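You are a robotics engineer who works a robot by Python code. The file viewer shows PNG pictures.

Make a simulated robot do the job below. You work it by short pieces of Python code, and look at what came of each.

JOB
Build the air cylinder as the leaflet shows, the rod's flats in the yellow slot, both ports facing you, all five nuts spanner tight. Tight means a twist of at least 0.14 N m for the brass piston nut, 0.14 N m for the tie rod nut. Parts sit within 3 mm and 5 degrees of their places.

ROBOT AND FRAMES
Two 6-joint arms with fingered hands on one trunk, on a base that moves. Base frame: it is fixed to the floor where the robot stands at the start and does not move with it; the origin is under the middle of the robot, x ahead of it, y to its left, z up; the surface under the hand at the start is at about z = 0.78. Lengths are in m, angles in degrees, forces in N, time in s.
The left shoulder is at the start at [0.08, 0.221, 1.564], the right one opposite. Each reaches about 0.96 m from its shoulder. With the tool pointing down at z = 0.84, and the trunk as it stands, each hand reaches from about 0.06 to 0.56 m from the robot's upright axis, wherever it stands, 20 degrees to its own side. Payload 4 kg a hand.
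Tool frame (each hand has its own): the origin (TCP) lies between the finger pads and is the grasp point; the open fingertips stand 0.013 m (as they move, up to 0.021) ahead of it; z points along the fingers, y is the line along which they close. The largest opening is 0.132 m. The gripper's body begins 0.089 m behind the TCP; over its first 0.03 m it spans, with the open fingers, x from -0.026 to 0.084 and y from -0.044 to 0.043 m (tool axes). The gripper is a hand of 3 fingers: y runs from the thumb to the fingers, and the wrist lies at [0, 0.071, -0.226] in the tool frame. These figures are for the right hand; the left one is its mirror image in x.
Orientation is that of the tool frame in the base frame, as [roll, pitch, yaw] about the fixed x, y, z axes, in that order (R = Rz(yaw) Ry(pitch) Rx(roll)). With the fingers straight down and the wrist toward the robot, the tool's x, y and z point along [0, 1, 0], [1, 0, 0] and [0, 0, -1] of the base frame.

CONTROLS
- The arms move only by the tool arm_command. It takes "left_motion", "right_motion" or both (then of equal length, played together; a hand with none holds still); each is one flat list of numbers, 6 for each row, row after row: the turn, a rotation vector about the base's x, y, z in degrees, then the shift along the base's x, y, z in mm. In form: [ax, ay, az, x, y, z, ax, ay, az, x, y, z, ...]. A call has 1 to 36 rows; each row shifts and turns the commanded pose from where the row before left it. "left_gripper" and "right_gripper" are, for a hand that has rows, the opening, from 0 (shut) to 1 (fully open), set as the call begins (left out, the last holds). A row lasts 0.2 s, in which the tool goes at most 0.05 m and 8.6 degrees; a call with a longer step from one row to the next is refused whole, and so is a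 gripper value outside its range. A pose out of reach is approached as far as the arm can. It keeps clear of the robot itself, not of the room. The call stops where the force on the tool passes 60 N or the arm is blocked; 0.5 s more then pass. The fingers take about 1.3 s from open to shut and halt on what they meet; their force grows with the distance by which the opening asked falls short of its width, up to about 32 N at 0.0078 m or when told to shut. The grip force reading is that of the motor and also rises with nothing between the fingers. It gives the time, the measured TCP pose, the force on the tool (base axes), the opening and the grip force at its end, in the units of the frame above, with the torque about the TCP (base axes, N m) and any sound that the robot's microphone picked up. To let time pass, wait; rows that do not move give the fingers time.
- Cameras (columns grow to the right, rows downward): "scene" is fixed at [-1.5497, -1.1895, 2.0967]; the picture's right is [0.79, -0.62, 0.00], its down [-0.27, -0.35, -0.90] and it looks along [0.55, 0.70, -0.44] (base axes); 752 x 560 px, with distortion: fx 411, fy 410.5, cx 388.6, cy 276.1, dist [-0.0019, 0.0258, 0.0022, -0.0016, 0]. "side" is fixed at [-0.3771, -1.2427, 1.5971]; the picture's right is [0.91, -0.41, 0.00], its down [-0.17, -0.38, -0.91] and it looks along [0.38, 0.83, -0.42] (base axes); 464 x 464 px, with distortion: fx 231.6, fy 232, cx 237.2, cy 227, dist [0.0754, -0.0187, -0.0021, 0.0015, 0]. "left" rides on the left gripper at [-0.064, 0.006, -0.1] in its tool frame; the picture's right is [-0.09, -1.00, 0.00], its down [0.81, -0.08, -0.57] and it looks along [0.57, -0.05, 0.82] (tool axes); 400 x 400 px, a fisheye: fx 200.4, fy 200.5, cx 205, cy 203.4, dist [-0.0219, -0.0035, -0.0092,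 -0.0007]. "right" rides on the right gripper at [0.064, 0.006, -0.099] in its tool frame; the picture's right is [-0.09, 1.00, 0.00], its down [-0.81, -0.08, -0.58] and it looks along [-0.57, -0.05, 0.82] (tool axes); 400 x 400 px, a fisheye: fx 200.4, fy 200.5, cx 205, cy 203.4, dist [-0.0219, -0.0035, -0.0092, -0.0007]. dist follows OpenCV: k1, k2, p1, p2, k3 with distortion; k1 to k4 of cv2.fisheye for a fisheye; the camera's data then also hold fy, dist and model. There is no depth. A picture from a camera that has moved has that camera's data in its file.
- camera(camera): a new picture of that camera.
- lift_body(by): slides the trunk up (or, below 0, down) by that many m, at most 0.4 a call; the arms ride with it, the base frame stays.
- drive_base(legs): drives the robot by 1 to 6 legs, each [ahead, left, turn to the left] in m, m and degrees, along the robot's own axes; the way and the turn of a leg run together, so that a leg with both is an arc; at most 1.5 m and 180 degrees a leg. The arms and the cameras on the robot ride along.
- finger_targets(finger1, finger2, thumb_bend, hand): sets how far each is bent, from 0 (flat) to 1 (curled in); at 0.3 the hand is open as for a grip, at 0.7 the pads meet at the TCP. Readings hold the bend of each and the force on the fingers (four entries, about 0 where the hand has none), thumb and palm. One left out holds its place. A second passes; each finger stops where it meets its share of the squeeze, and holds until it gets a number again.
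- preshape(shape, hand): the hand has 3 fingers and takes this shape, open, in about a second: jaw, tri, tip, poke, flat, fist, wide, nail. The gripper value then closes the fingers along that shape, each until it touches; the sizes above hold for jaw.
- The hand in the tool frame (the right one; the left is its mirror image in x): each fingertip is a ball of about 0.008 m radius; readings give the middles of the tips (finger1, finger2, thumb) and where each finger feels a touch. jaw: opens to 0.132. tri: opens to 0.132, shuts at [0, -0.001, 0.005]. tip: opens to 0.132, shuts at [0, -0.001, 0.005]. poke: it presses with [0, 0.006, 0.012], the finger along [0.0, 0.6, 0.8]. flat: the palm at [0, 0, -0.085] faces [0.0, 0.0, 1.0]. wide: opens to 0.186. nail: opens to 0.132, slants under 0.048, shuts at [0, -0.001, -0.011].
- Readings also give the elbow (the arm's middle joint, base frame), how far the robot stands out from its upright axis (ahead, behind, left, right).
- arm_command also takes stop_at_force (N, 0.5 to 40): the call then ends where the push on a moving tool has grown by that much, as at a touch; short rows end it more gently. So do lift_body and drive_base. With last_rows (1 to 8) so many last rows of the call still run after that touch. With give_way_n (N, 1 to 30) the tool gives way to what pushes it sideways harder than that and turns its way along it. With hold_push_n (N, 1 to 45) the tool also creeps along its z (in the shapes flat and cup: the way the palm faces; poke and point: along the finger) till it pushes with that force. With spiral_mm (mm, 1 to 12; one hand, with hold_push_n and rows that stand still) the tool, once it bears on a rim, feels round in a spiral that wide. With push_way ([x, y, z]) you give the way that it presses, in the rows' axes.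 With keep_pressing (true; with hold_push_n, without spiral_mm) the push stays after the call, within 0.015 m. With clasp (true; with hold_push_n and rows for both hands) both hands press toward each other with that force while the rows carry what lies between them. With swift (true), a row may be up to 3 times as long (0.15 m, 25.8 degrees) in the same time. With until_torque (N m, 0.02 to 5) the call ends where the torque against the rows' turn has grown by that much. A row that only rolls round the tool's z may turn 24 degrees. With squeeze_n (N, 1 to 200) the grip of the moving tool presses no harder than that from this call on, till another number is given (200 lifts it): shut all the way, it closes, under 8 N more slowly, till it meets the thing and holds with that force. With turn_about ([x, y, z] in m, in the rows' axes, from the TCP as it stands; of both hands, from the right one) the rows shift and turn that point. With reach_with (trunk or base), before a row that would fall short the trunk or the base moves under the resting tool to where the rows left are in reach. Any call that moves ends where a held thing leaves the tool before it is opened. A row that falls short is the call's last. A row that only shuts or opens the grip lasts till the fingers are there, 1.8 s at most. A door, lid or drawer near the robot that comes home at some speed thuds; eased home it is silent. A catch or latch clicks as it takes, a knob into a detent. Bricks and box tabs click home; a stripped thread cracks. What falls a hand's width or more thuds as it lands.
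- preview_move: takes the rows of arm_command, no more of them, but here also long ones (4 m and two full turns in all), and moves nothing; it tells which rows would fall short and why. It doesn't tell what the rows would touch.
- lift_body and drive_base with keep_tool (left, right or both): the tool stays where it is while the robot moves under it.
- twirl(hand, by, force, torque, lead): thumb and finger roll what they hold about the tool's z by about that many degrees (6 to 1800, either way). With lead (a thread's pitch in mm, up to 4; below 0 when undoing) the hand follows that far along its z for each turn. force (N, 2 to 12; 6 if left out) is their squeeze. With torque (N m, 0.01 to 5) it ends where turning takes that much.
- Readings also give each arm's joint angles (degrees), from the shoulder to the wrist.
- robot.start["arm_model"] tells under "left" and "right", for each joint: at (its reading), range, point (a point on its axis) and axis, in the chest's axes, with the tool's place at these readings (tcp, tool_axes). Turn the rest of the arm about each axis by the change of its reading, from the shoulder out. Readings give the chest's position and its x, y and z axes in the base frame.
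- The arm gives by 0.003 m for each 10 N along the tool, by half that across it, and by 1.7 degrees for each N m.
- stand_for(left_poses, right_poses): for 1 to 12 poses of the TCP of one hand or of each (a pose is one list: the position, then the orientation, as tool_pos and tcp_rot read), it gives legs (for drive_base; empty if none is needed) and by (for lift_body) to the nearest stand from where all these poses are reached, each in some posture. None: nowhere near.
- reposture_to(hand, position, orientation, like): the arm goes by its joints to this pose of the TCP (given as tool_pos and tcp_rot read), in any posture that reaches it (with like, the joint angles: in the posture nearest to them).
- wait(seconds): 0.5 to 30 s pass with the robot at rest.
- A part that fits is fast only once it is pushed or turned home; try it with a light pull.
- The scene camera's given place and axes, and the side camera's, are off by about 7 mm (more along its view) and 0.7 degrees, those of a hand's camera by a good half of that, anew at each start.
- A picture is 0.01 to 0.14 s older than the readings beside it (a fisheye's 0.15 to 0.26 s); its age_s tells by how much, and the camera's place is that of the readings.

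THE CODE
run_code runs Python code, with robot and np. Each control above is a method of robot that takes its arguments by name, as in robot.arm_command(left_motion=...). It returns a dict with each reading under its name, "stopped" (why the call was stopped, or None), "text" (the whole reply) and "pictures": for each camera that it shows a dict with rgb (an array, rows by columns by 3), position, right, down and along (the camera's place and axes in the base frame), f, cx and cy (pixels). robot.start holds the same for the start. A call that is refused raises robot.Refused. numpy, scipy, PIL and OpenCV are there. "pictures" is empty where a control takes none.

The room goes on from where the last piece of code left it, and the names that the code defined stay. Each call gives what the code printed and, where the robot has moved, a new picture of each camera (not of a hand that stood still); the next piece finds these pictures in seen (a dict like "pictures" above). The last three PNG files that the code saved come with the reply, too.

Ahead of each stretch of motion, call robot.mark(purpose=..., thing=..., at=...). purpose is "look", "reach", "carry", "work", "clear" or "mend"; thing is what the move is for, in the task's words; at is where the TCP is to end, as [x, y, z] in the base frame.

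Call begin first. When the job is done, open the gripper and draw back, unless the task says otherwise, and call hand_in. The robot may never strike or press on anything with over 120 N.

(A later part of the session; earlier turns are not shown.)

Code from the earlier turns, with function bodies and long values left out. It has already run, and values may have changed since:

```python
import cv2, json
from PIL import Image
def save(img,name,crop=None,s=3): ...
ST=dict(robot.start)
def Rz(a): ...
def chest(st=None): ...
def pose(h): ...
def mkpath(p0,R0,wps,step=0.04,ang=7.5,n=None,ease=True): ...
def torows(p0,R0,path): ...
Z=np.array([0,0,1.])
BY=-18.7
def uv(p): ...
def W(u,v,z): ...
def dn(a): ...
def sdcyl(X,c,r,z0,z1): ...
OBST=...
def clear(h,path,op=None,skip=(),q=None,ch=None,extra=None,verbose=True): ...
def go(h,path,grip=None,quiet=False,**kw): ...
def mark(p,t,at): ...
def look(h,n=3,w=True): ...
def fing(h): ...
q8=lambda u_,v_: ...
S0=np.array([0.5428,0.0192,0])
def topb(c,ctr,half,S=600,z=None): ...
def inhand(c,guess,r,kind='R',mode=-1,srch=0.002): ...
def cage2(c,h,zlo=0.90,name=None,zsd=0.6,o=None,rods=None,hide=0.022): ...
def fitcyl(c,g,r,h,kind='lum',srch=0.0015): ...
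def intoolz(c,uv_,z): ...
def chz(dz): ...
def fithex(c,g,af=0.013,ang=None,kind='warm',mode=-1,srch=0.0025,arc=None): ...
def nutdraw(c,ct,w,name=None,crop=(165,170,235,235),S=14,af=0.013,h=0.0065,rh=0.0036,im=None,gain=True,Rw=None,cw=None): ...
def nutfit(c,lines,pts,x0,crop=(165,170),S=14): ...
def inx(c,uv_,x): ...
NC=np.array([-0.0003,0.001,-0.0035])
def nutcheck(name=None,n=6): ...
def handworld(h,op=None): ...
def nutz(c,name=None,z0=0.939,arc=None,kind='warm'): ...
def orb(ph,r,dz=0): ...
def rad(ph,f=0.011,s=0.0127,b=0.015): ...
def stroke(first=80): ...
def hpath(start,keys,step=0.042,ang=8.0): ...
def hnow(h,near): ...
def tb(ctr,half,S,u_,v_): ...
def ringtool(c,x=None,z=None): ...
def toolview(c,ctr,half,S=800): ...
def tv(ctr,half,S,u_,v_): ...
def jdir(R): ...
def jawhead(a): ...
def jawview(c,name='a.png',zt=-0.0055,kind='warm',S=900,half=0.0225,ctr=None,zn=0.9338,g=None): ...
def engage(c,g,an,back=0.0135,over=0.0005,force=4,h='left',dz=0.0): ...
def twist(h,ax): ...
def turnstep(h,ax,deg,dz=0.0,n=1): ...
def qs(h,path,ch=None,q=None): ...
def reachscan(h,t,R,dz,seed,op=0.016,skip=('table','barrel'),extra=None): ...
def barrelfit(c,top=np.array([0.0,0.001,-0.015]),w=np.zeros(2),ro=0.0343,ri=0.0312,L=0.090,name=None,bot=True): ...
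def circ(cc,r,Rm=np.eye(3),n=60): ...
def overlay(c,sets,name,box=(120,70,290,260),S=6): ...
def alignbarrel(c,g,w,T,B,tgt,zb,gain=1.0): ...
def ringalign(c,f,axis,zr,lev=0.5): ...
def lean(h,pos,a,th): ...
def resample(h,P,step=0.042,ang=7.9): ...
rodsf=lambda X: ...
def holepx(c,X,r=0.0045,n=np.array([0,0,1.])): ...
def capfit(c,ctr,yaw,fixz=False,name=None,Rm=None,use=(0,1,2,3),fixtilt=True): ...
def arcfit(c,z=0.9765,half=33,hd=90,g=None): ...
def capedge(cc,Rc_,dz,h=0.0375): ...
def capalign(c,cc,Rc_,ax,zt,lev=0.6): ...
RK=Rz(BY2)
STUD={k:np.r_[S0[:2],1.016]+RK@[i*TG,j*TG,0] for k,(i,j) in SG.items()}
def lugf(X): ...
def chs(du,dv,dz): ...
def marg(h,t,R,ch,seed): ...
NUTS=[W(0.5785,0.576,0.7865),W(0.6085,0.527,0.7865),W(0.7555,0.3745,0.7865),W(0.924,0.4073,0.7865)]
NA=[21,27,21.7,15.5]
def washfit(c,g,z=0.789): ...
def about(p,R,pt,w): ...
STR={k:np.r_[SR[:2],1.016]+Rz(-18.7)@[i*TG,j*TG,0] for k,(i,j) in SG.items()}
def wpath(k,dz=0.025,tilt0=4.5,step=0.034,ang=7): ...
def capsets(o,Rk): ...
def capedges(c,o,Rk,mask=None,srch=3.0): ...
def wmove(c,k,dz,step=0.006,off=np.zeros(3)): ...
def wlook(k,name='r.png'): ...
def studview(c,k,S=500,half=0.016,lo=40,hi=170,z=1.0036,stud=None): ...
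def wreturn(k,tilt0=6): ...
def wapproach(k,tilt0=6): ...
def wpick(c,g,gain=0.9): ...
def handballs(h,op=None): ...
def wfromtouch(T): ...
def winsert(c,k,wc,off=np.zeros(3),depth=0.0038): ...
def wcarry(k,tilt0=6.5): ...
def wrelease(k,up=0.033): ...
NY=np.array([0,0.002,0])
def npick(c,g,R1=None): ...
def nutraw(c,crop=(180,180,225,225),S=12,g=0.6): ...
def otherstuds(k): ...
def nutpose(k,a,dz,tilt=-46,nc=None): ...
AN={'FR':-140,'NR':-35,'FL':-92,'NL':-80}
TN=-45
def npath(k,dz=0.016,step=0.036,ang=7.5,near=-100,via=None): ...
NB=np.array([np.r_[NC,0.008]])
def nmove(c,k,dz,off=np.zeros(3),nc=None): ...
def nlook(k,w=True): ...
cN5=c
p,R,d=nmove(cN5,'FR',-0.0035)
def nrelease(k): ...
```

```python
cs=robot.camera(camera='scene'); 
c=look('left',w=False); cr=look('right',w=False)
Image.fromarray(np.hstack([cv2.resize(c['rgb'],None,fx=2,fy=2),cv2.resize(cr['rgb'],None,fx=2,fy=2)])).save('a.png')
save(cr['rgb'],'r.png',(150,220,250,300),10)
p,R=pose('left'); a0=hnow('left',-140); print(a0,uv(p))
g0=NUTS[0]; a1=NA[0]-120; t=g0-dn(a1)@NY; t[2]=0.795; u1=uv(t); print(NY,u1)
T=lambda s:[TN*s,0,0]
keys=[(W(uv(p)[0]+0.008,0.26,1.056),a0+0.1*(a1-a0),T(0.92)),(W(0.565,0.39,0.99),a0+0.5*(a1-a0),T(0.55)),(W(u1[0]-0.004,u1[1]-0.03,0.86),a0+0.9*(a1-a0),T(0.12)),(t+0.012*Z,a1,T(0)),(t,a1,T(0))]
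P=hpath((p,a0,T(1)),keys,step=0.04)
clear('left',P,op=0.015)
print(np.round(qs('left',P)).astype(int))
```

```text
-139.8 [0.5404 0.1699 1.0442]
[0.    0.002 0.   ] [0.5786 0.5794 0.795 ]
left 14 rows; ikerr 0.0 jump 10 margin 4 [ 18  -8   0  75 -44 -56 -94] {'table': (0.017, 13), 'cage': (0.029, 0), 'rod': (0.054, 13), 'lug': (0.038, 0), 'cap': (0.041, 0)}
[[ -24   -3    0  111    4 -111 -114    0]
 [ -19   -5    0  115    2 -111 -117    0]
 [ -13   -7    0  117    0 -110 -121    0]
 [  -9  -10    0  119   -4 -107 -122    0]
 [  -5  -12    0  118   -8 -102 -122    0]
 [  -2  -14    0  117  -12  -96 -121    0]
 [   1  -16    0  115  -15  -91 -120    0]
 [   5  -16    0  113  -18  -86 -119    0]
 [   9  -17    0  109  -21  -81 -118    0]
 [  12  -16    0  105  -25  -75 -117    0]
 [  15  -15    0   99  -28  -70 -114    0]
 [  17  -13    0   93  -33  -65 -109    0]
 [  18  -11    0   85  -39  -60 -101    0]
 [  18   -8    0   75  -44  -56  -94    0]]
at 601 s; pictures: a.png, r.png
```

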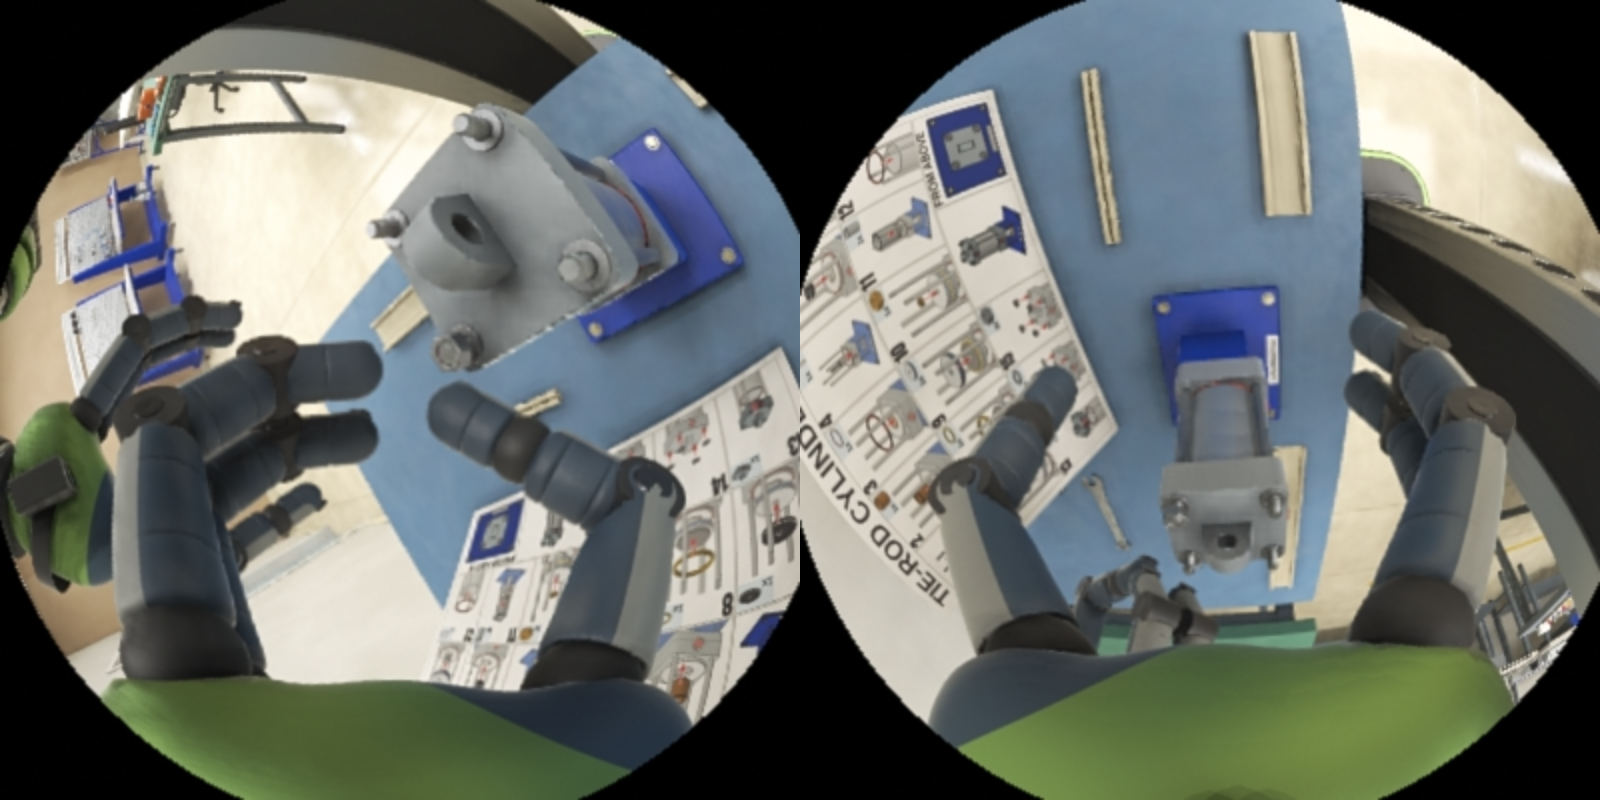

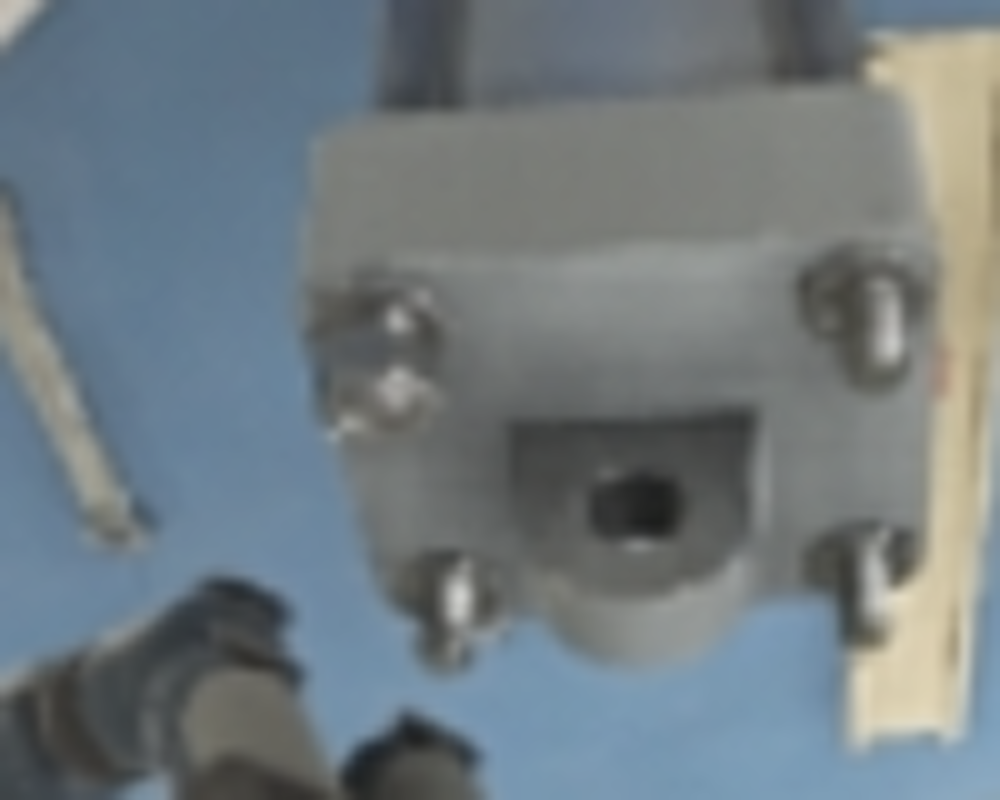

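```python
t[2]=0.7925
keys[-1]=(t,a1,T(0)); keys[-2]=(t+0.014*Z,a1,T(0))
P=hpath((p,a0,T(1)),keys,step=0.04)
P=P[:-1]+mkpath(*P[-2],[(P[-1][0]+0.008*Z,P[-1][1]),(P[-1][0],P[-1][1])])
mark('reach','tie rod nut',t)
r=go('left',P,grip=0.015/0.132)
c=look('left'); g,af,an,e=fithex(c,NUTS[0],kind='lum',mode=-1); print(uv(g),af,an-BY,e,'tool',uv(c['toolb'][0]))
im,res=topb(c,g,0.02,700); Image.fromarray(im).save('a.png')
Rw=Rz(an-90)@np.diag([1,-1,-1.])
Image.fromarray(nutdraw(c,None,None,crop=(175,125,235,200),S=12,Rw=Rw,cw=g-0.00325*Z)).save('l.png')
```

```text
t=604.0 stopped=None
 left pos=[0.7332, 0.3633, 0.7936] rot=[179.6, 0.0, -26.9] F=[0.9, 0.2, 0.2] M=[0.01, 0.02, 0.01] open=0.0141 grip=0.1 q=[18.7, -8.3, 0.0, 75.2, -43.8, -55.4, -94.8]
[0.5787 0.5778 0.7865] 0.012914392227436882 22.623541177601382 0.10636465018751018 tool [0.5788 0.5785 0.7931]
at 605 s; pictures: scene, left, side, a.png, l.png
```

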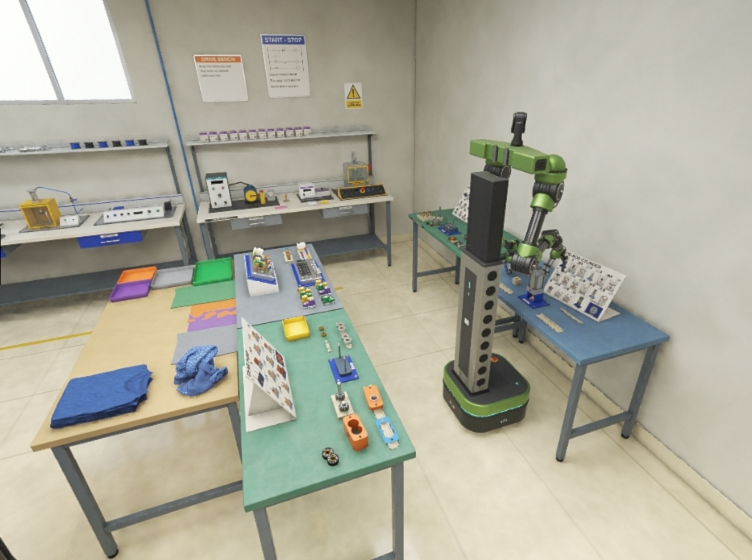

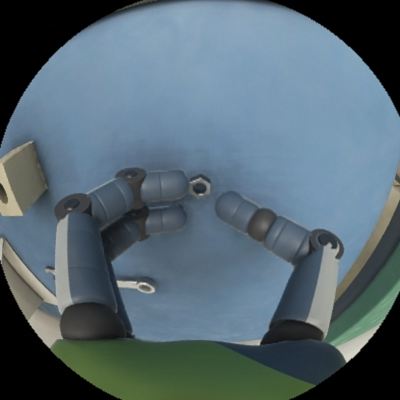

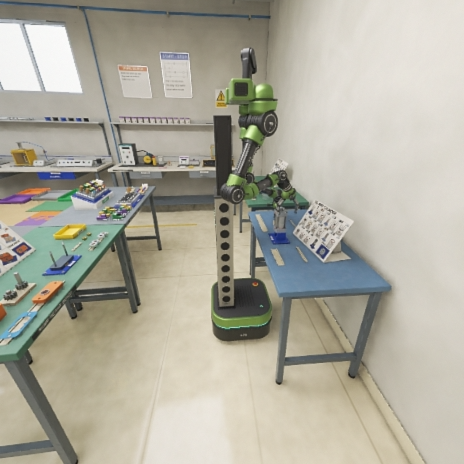

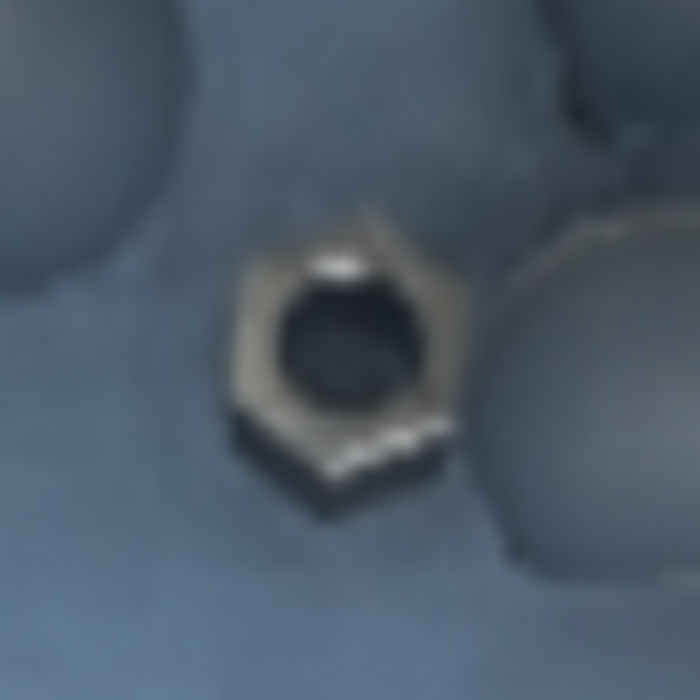

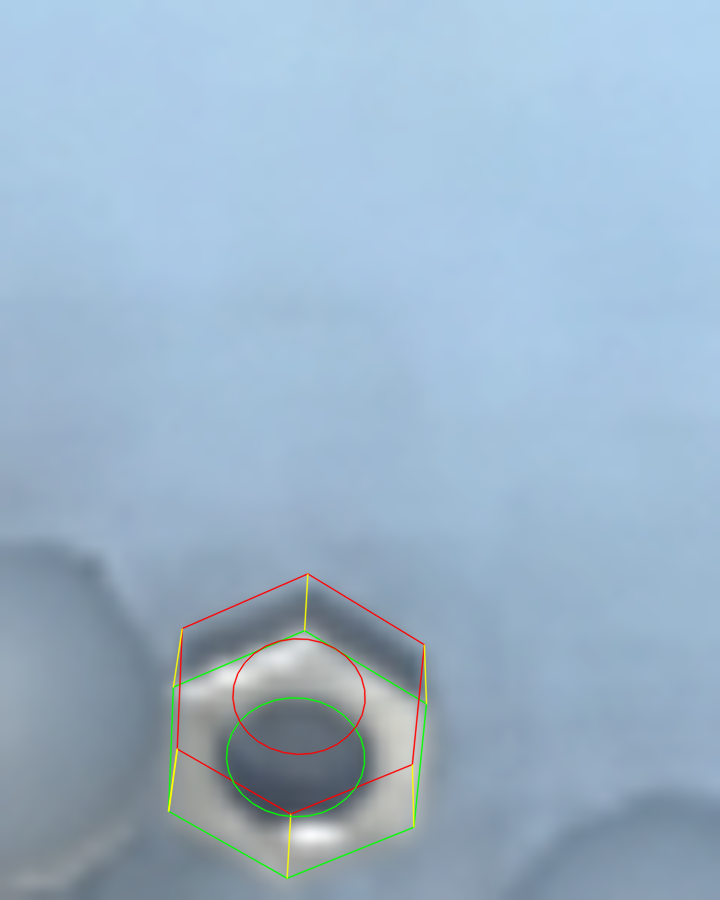

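```python
c2=npick(c,g)
P=npath('NR',near=-98); clear('left',P,op=0.001,skip=('table',),extra=NB); print(np.round(qs('left',P)).astype(int))
```

```text
tips [[-0.0117, 0.0161, -0.0115], [0.0122, 0.0162, -0.0104], [0.0006, -0.0166, -0.0116]] ff [0.0, 0.0, 0.1, 0.0, 2.1, 0.0] bend [0.71, 0.71, 0.51] {'left_touch': [None, None, [0.0002, -0.0143, -0.0022]], 'the left tool went since the first touch': [-0.0005, 0.0017, -0.0056]}
t=609.0 stopped=None
 left pos=[0.7348, 0.363, 0.7776] rot=[179.6, 0.0, -26.9] F=[-0.3, -0.1, 2.4] M=[-0.02, 0.02, 0.04] open=0.002 grip=5.0 q=[18.8, -6.8, 0.0, 70.9, -45.2, -53.4, -92.5]
 tips [[-0.0115, 0.0088, -0.0106], [0.012, 0.0079, -0.0106], [-0.0001, -0.0101, -0.0125]] ff [3.9, 4.0, 0.0, 0.0, 5.6, 0.0] bend [0.74, 0.74, 0.57] {'left_touch': [[-0.0069, 0.0034, -0.0038], [0.0063, 0.0029, -0.0052], [0.0006, -0.0037, -0.008]], 'the left tool went since the first touch': [-0.0005, 0.0017, -0.0056]}
t=610.3 stopped=None
 left pos=[0.7337, 0.3639, 0.7975] rot=[179.6, 0.0, -26.9] F=[0.8, -0.7, 0.7] M=[-0.01, -0.02, 0.02] open=0.0012 grip=4.6 q=[19.0, -8.6, 0.0, 76.4, -43.4, -55.9, -95.8]
 tips [[-0.0115, 0.0088, -0.0106], [0.012, 0.0079, -0.0106], [0.0003, -0.0073, -0.0136]] ff [3.6, 3.5, 0.1, 0.1, 3.8, 0.0] bend [0.74, 0.74, 0.58] {'left_touch': [[-0.0071, 0.003, -0.0041], [0.0072, 0.0032, -0.0034], [0.0, -0.002, -0.0098]], 'the left tool went since the first touch': [-0.0005, 0.0017, -0.0056]}
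 tips [[-0.0115, 0.0088, -0.0106], [0.012, 0.0079, -0.0106], [0.0003, -0.0073, -0.0136]] ff [3.6, 3.7, 0.1, 0.0, 3.8, 0.0] bend [0.74, 0.74, 0.58] {'left_touch': [[-0.0072, 0.0033, -0.0041], [0.0065, 0.0033, -0.0043], [-0.0009, -0.0019, -0.0089]], 'the left tool went since the first touch': [-0.0005, 0.0017, -0.0056]}
left 16 rows; ikerr 0.0 jump 21 margin 8 [-64 -26   0 127  -2 -97  28] {'cage': (0.007, 15), 'barrel': (0.046, 15), 'lug': (0.012, 15), 'cap': (0.019, 15), 'right hand': (0.054, 15)}
[[  19  -10    0   84  -38  -64  -99    0]
 [  19  -12    0   92  -34  -71 -101    0]
 [  19  -13    0   99  -30  -79 -100    0]
 [  17  -15    0  104  -27  -86  -97    0]
 [  13  -17    0  109  -25  -91  -93    0]
 [  10  -19    0  114  -22  -96  -87    0]
 [   6  -21    0  118  -19 -101  -80    0]
 [   1  -23    0  122  -16 -104  -72    0]
 [  -3  -26    0  126  -12 -106  -63    0]
 [  -8  -30    0  131   -7 -107  -52    0]
 [ -15  -35    0  135   -3 -105  -39    0]
 [ -27  -39    0  138   -1 -101  -21    0]
 [ -42  -39    0  139    0  -99    0    0]
 [ -54  -35    0  136   -1  -98   15    0]
 [ -61  -30    0  132   -2  -97   25    0]
 [ -64  -26    0  127   -2  -97   28    0]]
at 611 s; pictures: scene, left, side, l.png
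```

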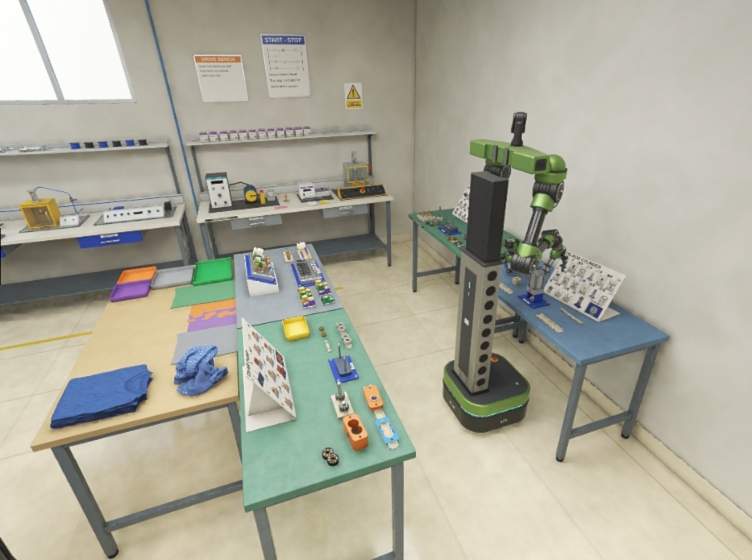

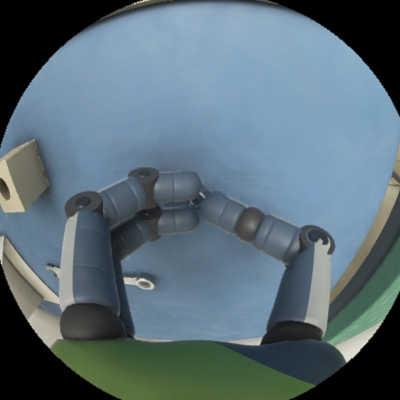

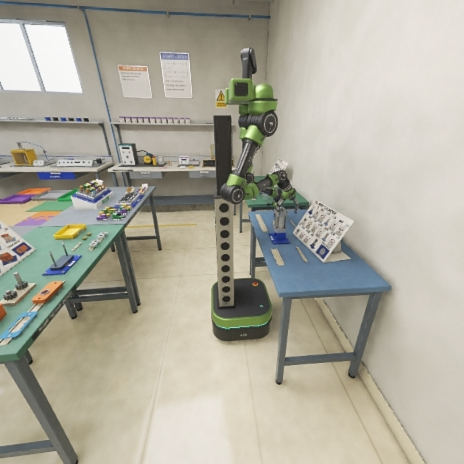

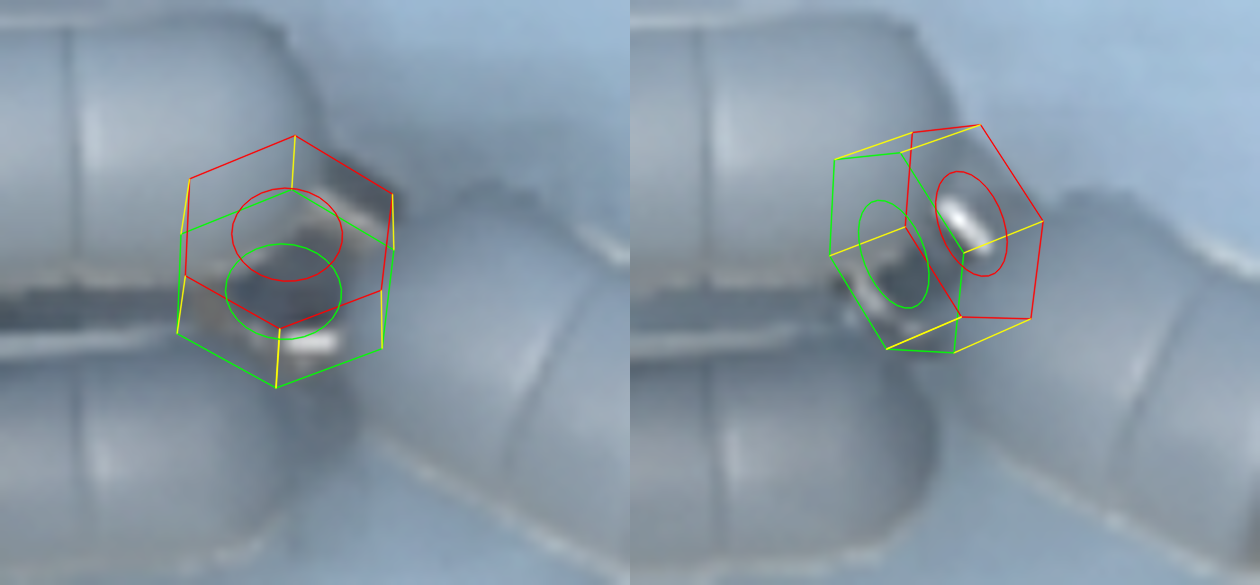

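```python
def placechk(k,a,tilt=TN,dz=-0.0035,q=None,ch=None):
    t,Rt=nutpose(k,a,dz,tilt); B=handballs('left',0.001); X=B[:,:3]@Rt.T+t; r=B[:,3]
    o={j:round(float((sdcyl(X,STUD[j][:2],0.0075 if j in DONE else 0.0042,0.99,1.016)-r).min()*1000),1) for j in STUD if j!=k}
    o.update({n:round(float((OBST[n](X)-r).min()*1000),1) for n in('lug','cap','right hand')}); return o
DONE=['FR']
for a in (-15,-25,-30,-35,-40,-45,-55): print(a,placechk('NR',a))
print(robot.preview_move(left_motion=torows(*pose('left'),P))['text'][:300])
```

```text
-15 {'NL': 32.7, 'FL': 54.0, 'FR': 32.3, 'lug': 4.9, 'cap': 1.6, 'right hand': 33.9}
-25 {'NL': 33.5, 'FL': 55.6, 'FR': 31.1, 'lug': 4.6, 'cap': 1.4, 'right hand': 47.3}
-30 {'NL': 34.1, 'FL': 55.7, 'FR': 30.7, 'lug': 4.3, 'cap': 1.3, 'right hand': 53.6}
-35 {'NL': 32.0, 'FL': 55.7, 'FR': 30.5, 'lug': 4.2, 'cap': 1.2, 'right hand': 59.6}
-40 {'NL': 28.8, 'FL': 55.5, 'FR': 30.5, 'lug': 4.2, 'cap': 0.9, 'right hand': 63.1}
-45 {'NL': 25.6, 'FL': 55.4, 'FR': 30.6, 'lug': 4.4, 'cap': 0.3, 'right hand': 62.1}
-55 {'NL': 18.1, 'FL': 55.6, 'FR': 30.4, 'lug': 5.3, 'cap': -0.7, 'right hand': 60.8}
every row is in reach
left fingertips at the last pose, as now bent (base frame): [[0.499, -0.006, 1.044], [0.518, 0.009, 1.043], [0.501, 0.012, 1.033]]
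at 611 s; pictures: scene, side
```

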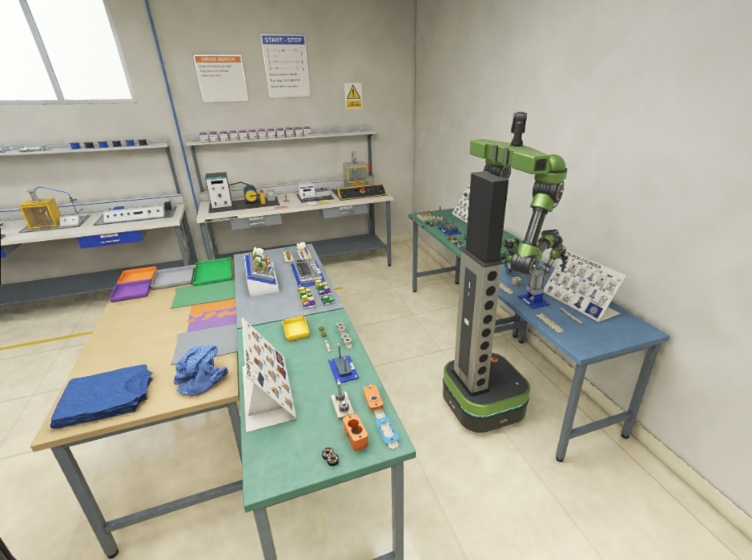

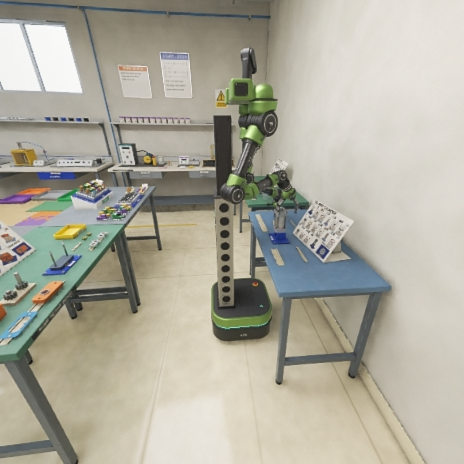

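```python
P=npath('NR',near=-98,step=0.033,ang=6.5); res,q=clear('left',P,op=0.001,skip=('table',),extra=NB)
mark('carry','tie rod nut',nutpose('NR',AN['NR'],-0.0035,TN)[0])
r=go('left',P)
c,e=nlook('NR')
cr=look('right',w=False); save(cr['rgb'],'r.png',(170,220,270,320),10)
overlay(c,capsets(S0,RK),'a.png',(120,70,290,260),5)
```

```text
left 18 rows; ikerr 0.0 jump 18 margin 8 [-64 -26   0 127  -2 -97  28] {'cage': (0.007, 17), 'barrel': (0.046, 17), 'lug': (0.012, 17), 'cap': (0.019, 17), 'right hand': (0.054, 17)}
t=615.0 stopped=None
 left pos=[0.5087, 0.0013, 1.0288] rot=[135.4, -0.3, 36.1] F=[0.1, -0.1, -1.0] M=[0.01, 0.02, 0.02] open=0.0008 grip=5.7 q=[-64.4, -25.6, 0.0, 126.8, -2.4, -97.4, 28.9]
nut-stud [ 0.3  0.4 15.3] F [-0.7, 0.1, 0.1]
 tips [[-0.0115, 0.0088, -0.0106], [0.012, 0.0079, -0.0106], [0.0003, -0.0073, -0.0136]] ff [3.4, 3.4, 0.1, 0.0, 3.4, 0.0] bend [0.74, 0.74, 0.58] {'left_touch': [[-0.0065, 0.0024, -0.0046], [0.0072, 0.0039, -0.0037], [-0.0007, -0.0014, -0.0091]], 'the left tool went since the first touch': [-0.0005, 0.0017, -0.0056]}
at 615 s; pictures: scene, left, side, l.png, r.png, a.png
```

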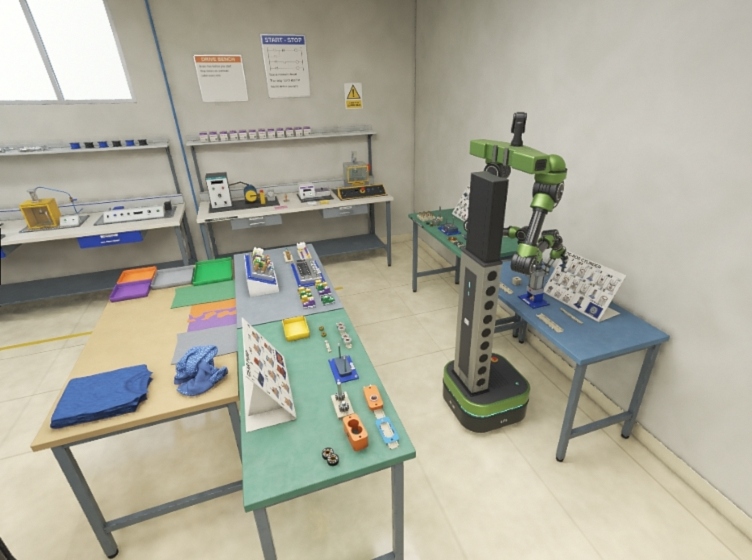

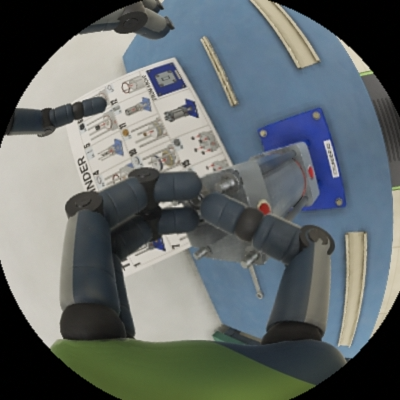

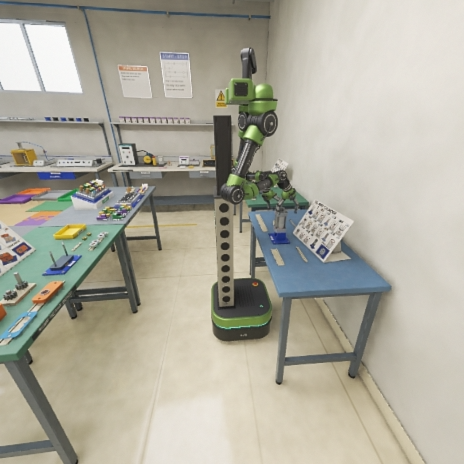

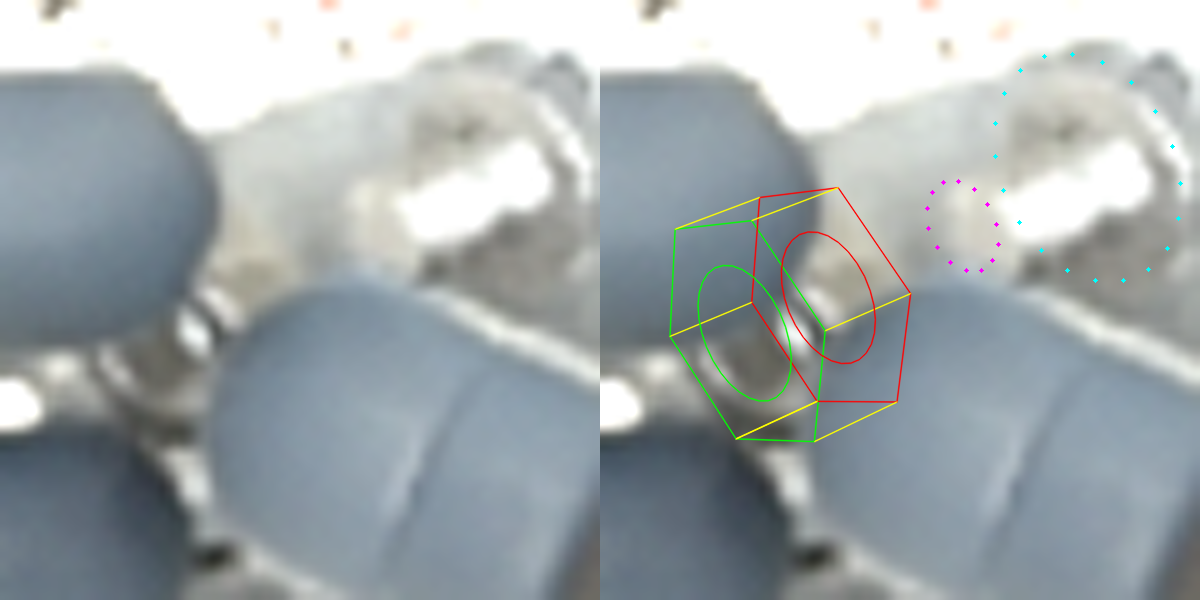

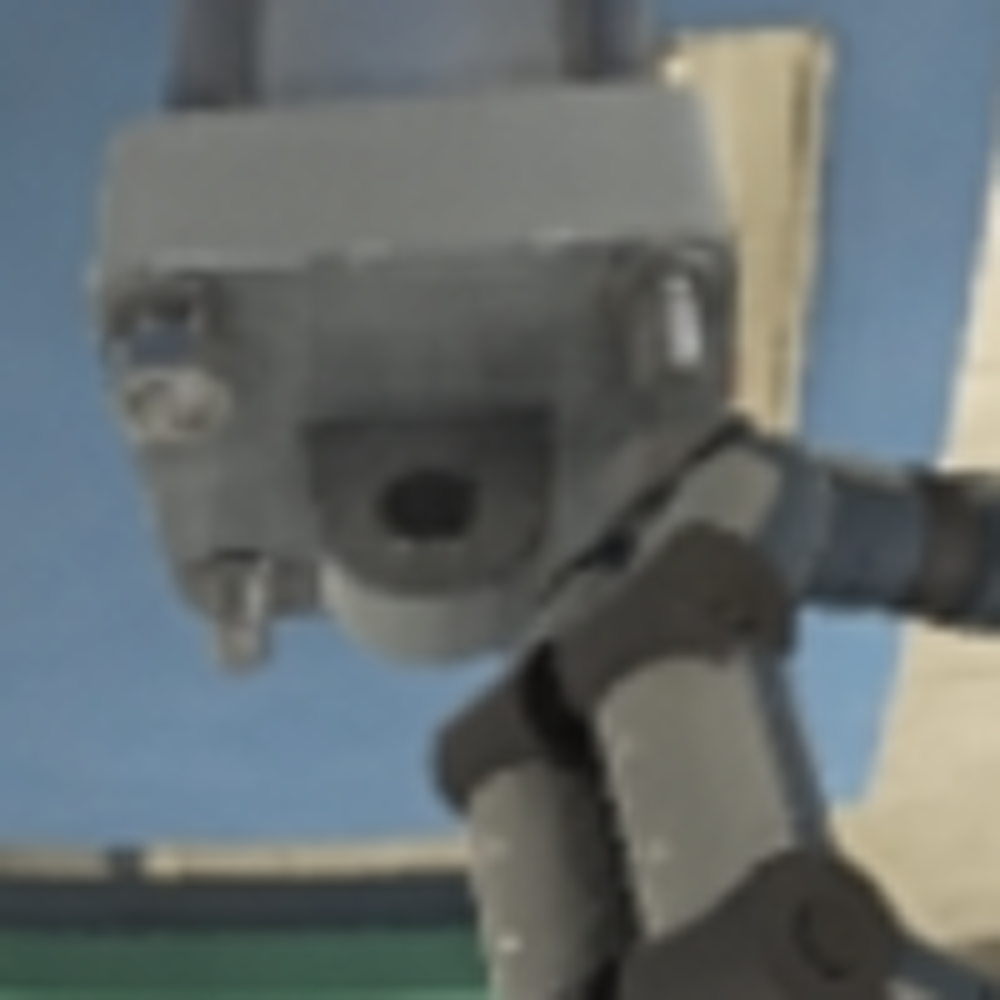

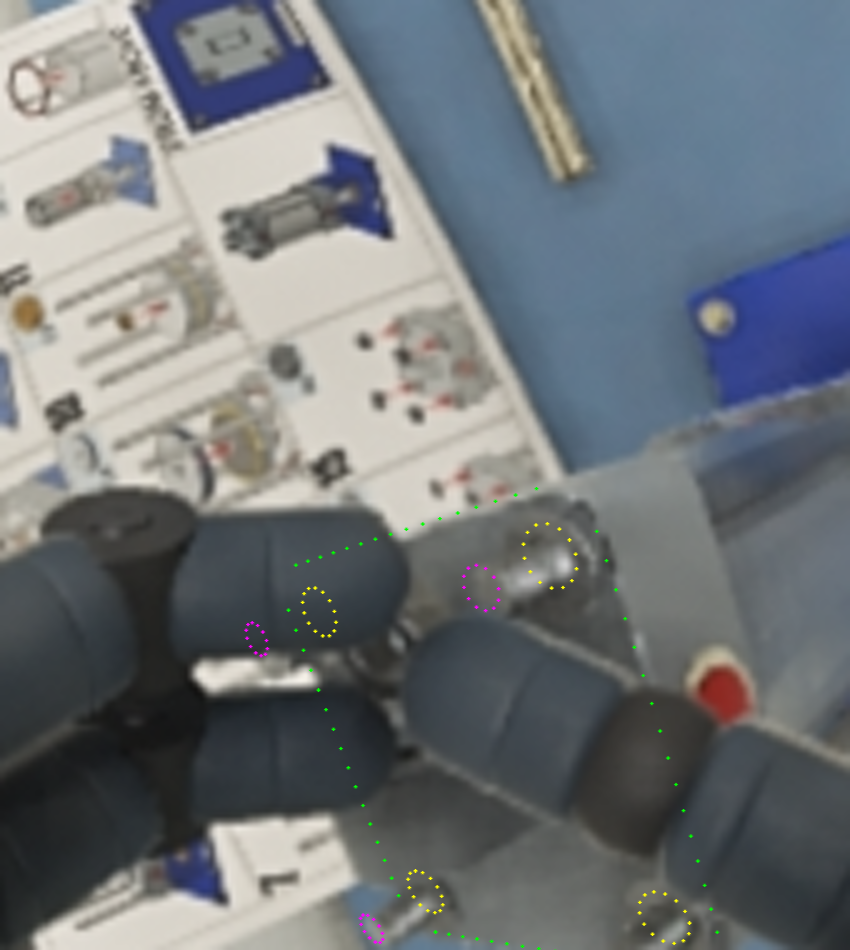

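```python
p,R,d=nmove(c,'NR',0.0065); r=go('left',mkpath(p,R,[(p+d,R,0.004)]),stop_at_force=3)
c,e=nlook('NR')
overlay(c,capsets(S0,RK),'a.png',(170,160,280,280),9)
```

```text
t=616.5 stopped=None
 left pos=[0.5088, -0.0002, 1.0199] rot=[135.4, -0.3, 36.1] F=[0.2, 0.2, 0.0] M=[0.02, 0.0, -0.01] open=0.0008 grip=5.0 q=[-64.4, -25.7, 0.0, 125.5, -2.4, -96.0, 28.9]
nut-stud [ 0.6 -0.3  7.1] F [-0.4, 0.9, 1.0]
 tips [[-0.0115, 0.0088, -0.0106], [0.012, 0.0079, -0.0106], [0.0003, -0.0073, -0.0136]] ff [3.3, 3.4, 0.0, 0.0, 3.3, 0.1] bend [0.74, 0.74, 0.58] {'left_touch': [[-0.0068, 0.0035, -0.0046], [0.0061, 0.0025, -0.0036], [0.0005, -0.0026, -0.009]], 'the left tool went since the first touch': [-0.0005, 0.0017, -0.0056]}
at 617 s; pictures: scene, left, side, l.png, a.png
```

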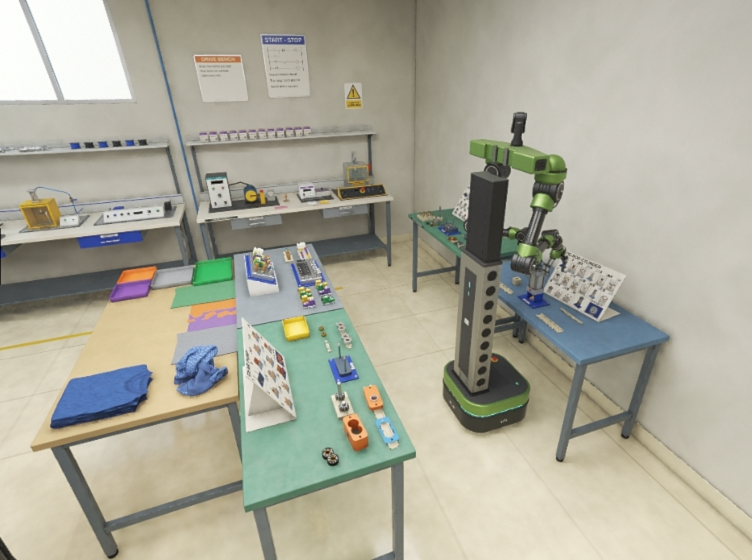

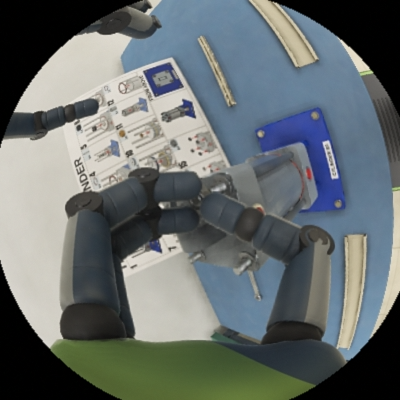

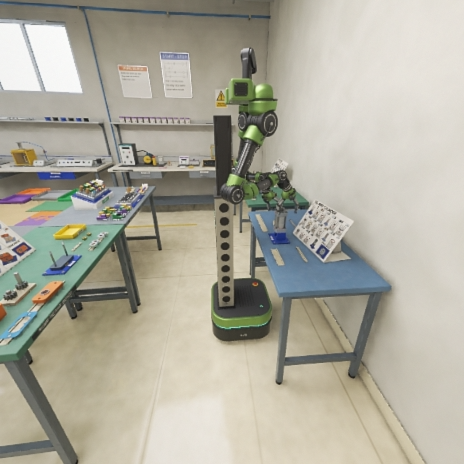

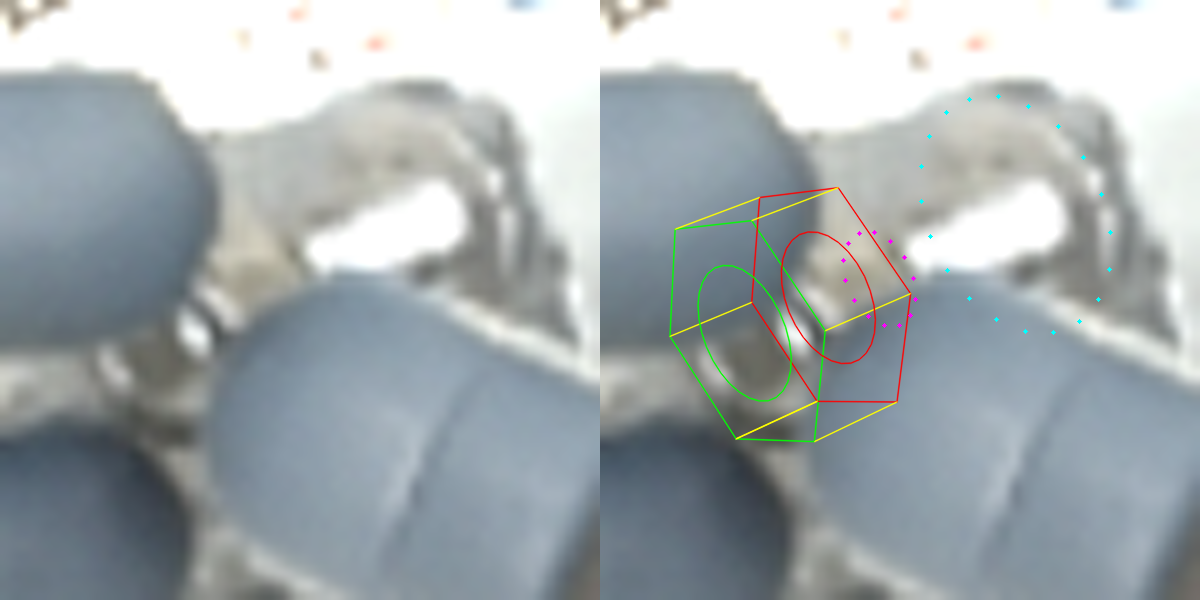

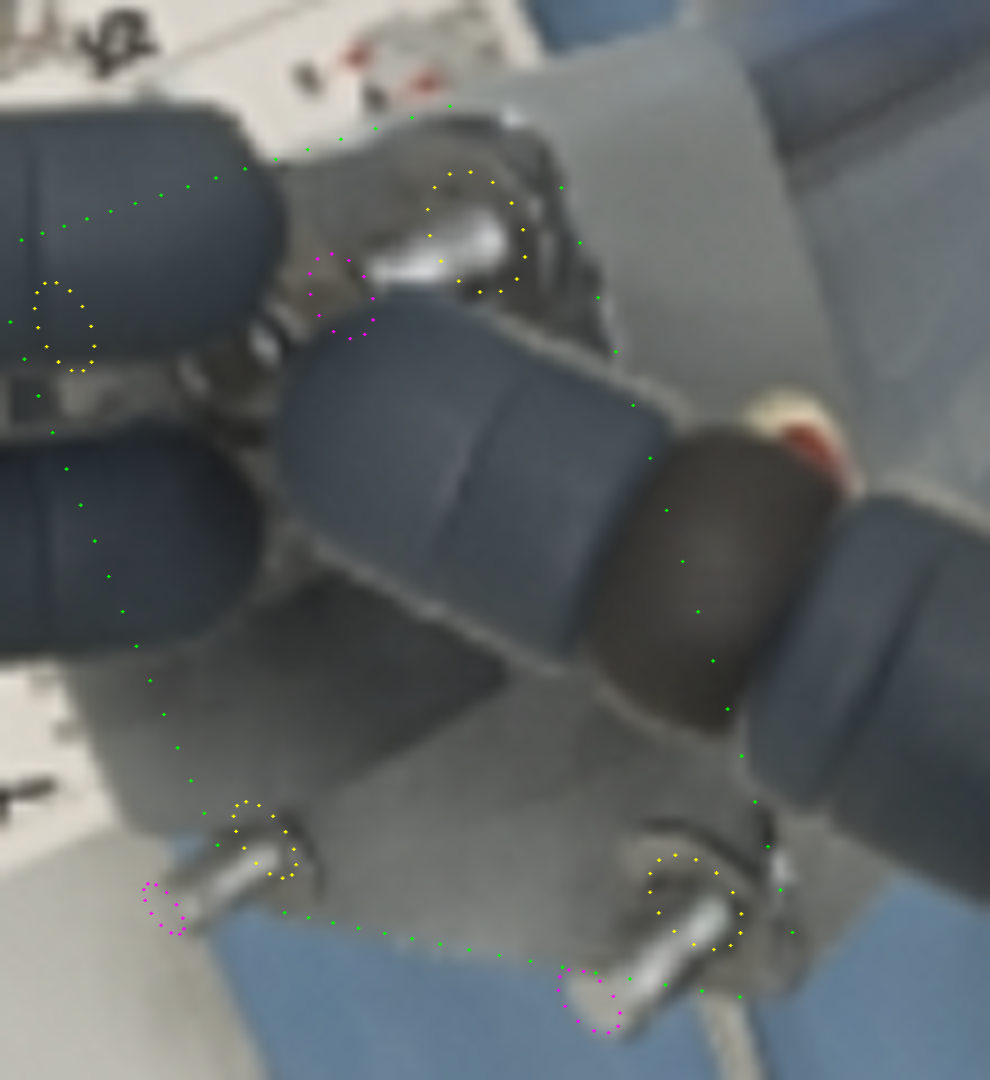

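```python
p,R,d=nmove(c,'NR',-0.0035); r=go('left',mkpath(p,R,[(p+d,R,0.0015)]),stop_at_force=2.5)
c,e=nlook('NR')
cr=look('right',w=False); save(cr['rgb'],'r.png',(170,220,270,320),10)
```

```text
t=618.7 stopped=stopped in row 6 (left hand): the force on the tool changed by as much as was asked; the commanded pose now lies on the row's line, as far along as the tool got
 left pos=[0.5074, 0.0013, 1.0149] rot=[135.4, -0.3, 36.1] F=[-1.0, 0.2, -0.7] M=[0.01, -0.03, -0.03] open=0.0007 grip=4.7 q=[-64.5, -25.8, 0.0, 124.7, -2.4, -95.1, 29.0]
['clock: 618.7', "left joints allow a turn about the tool's z of: [320.0, -300.0]", "stopped in row 6 (left hand): the force on the tool changed by as much as was asked; the commanded pose now lies on the row's line, as far along as the tool got"]
nut-stud [-0.6  1.   2.4] F [-1.0, 0.8, -1.0]
 tips [[-0.0123, 0.0077, -0.0104], [0.012, 0.0079, -0.0106], [-0.0003, -0.0081, -0.0138]] ff [2.8, 2.9, 0.1, 0.0, 4.4, 0.0] bend [0.74, 0.74, 0.59] {'left_touch': [[-0.0072, 0.0037, -0.0046], [0.007, 0.0021, -0.0047], [0.0002, -0.0031, -0.0086]], 'the left tool went since the first touch': [-0.0005, 0.0017, -0.0056]}
at 619 s; pictures: scene, left, side, l.png, r.png
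```

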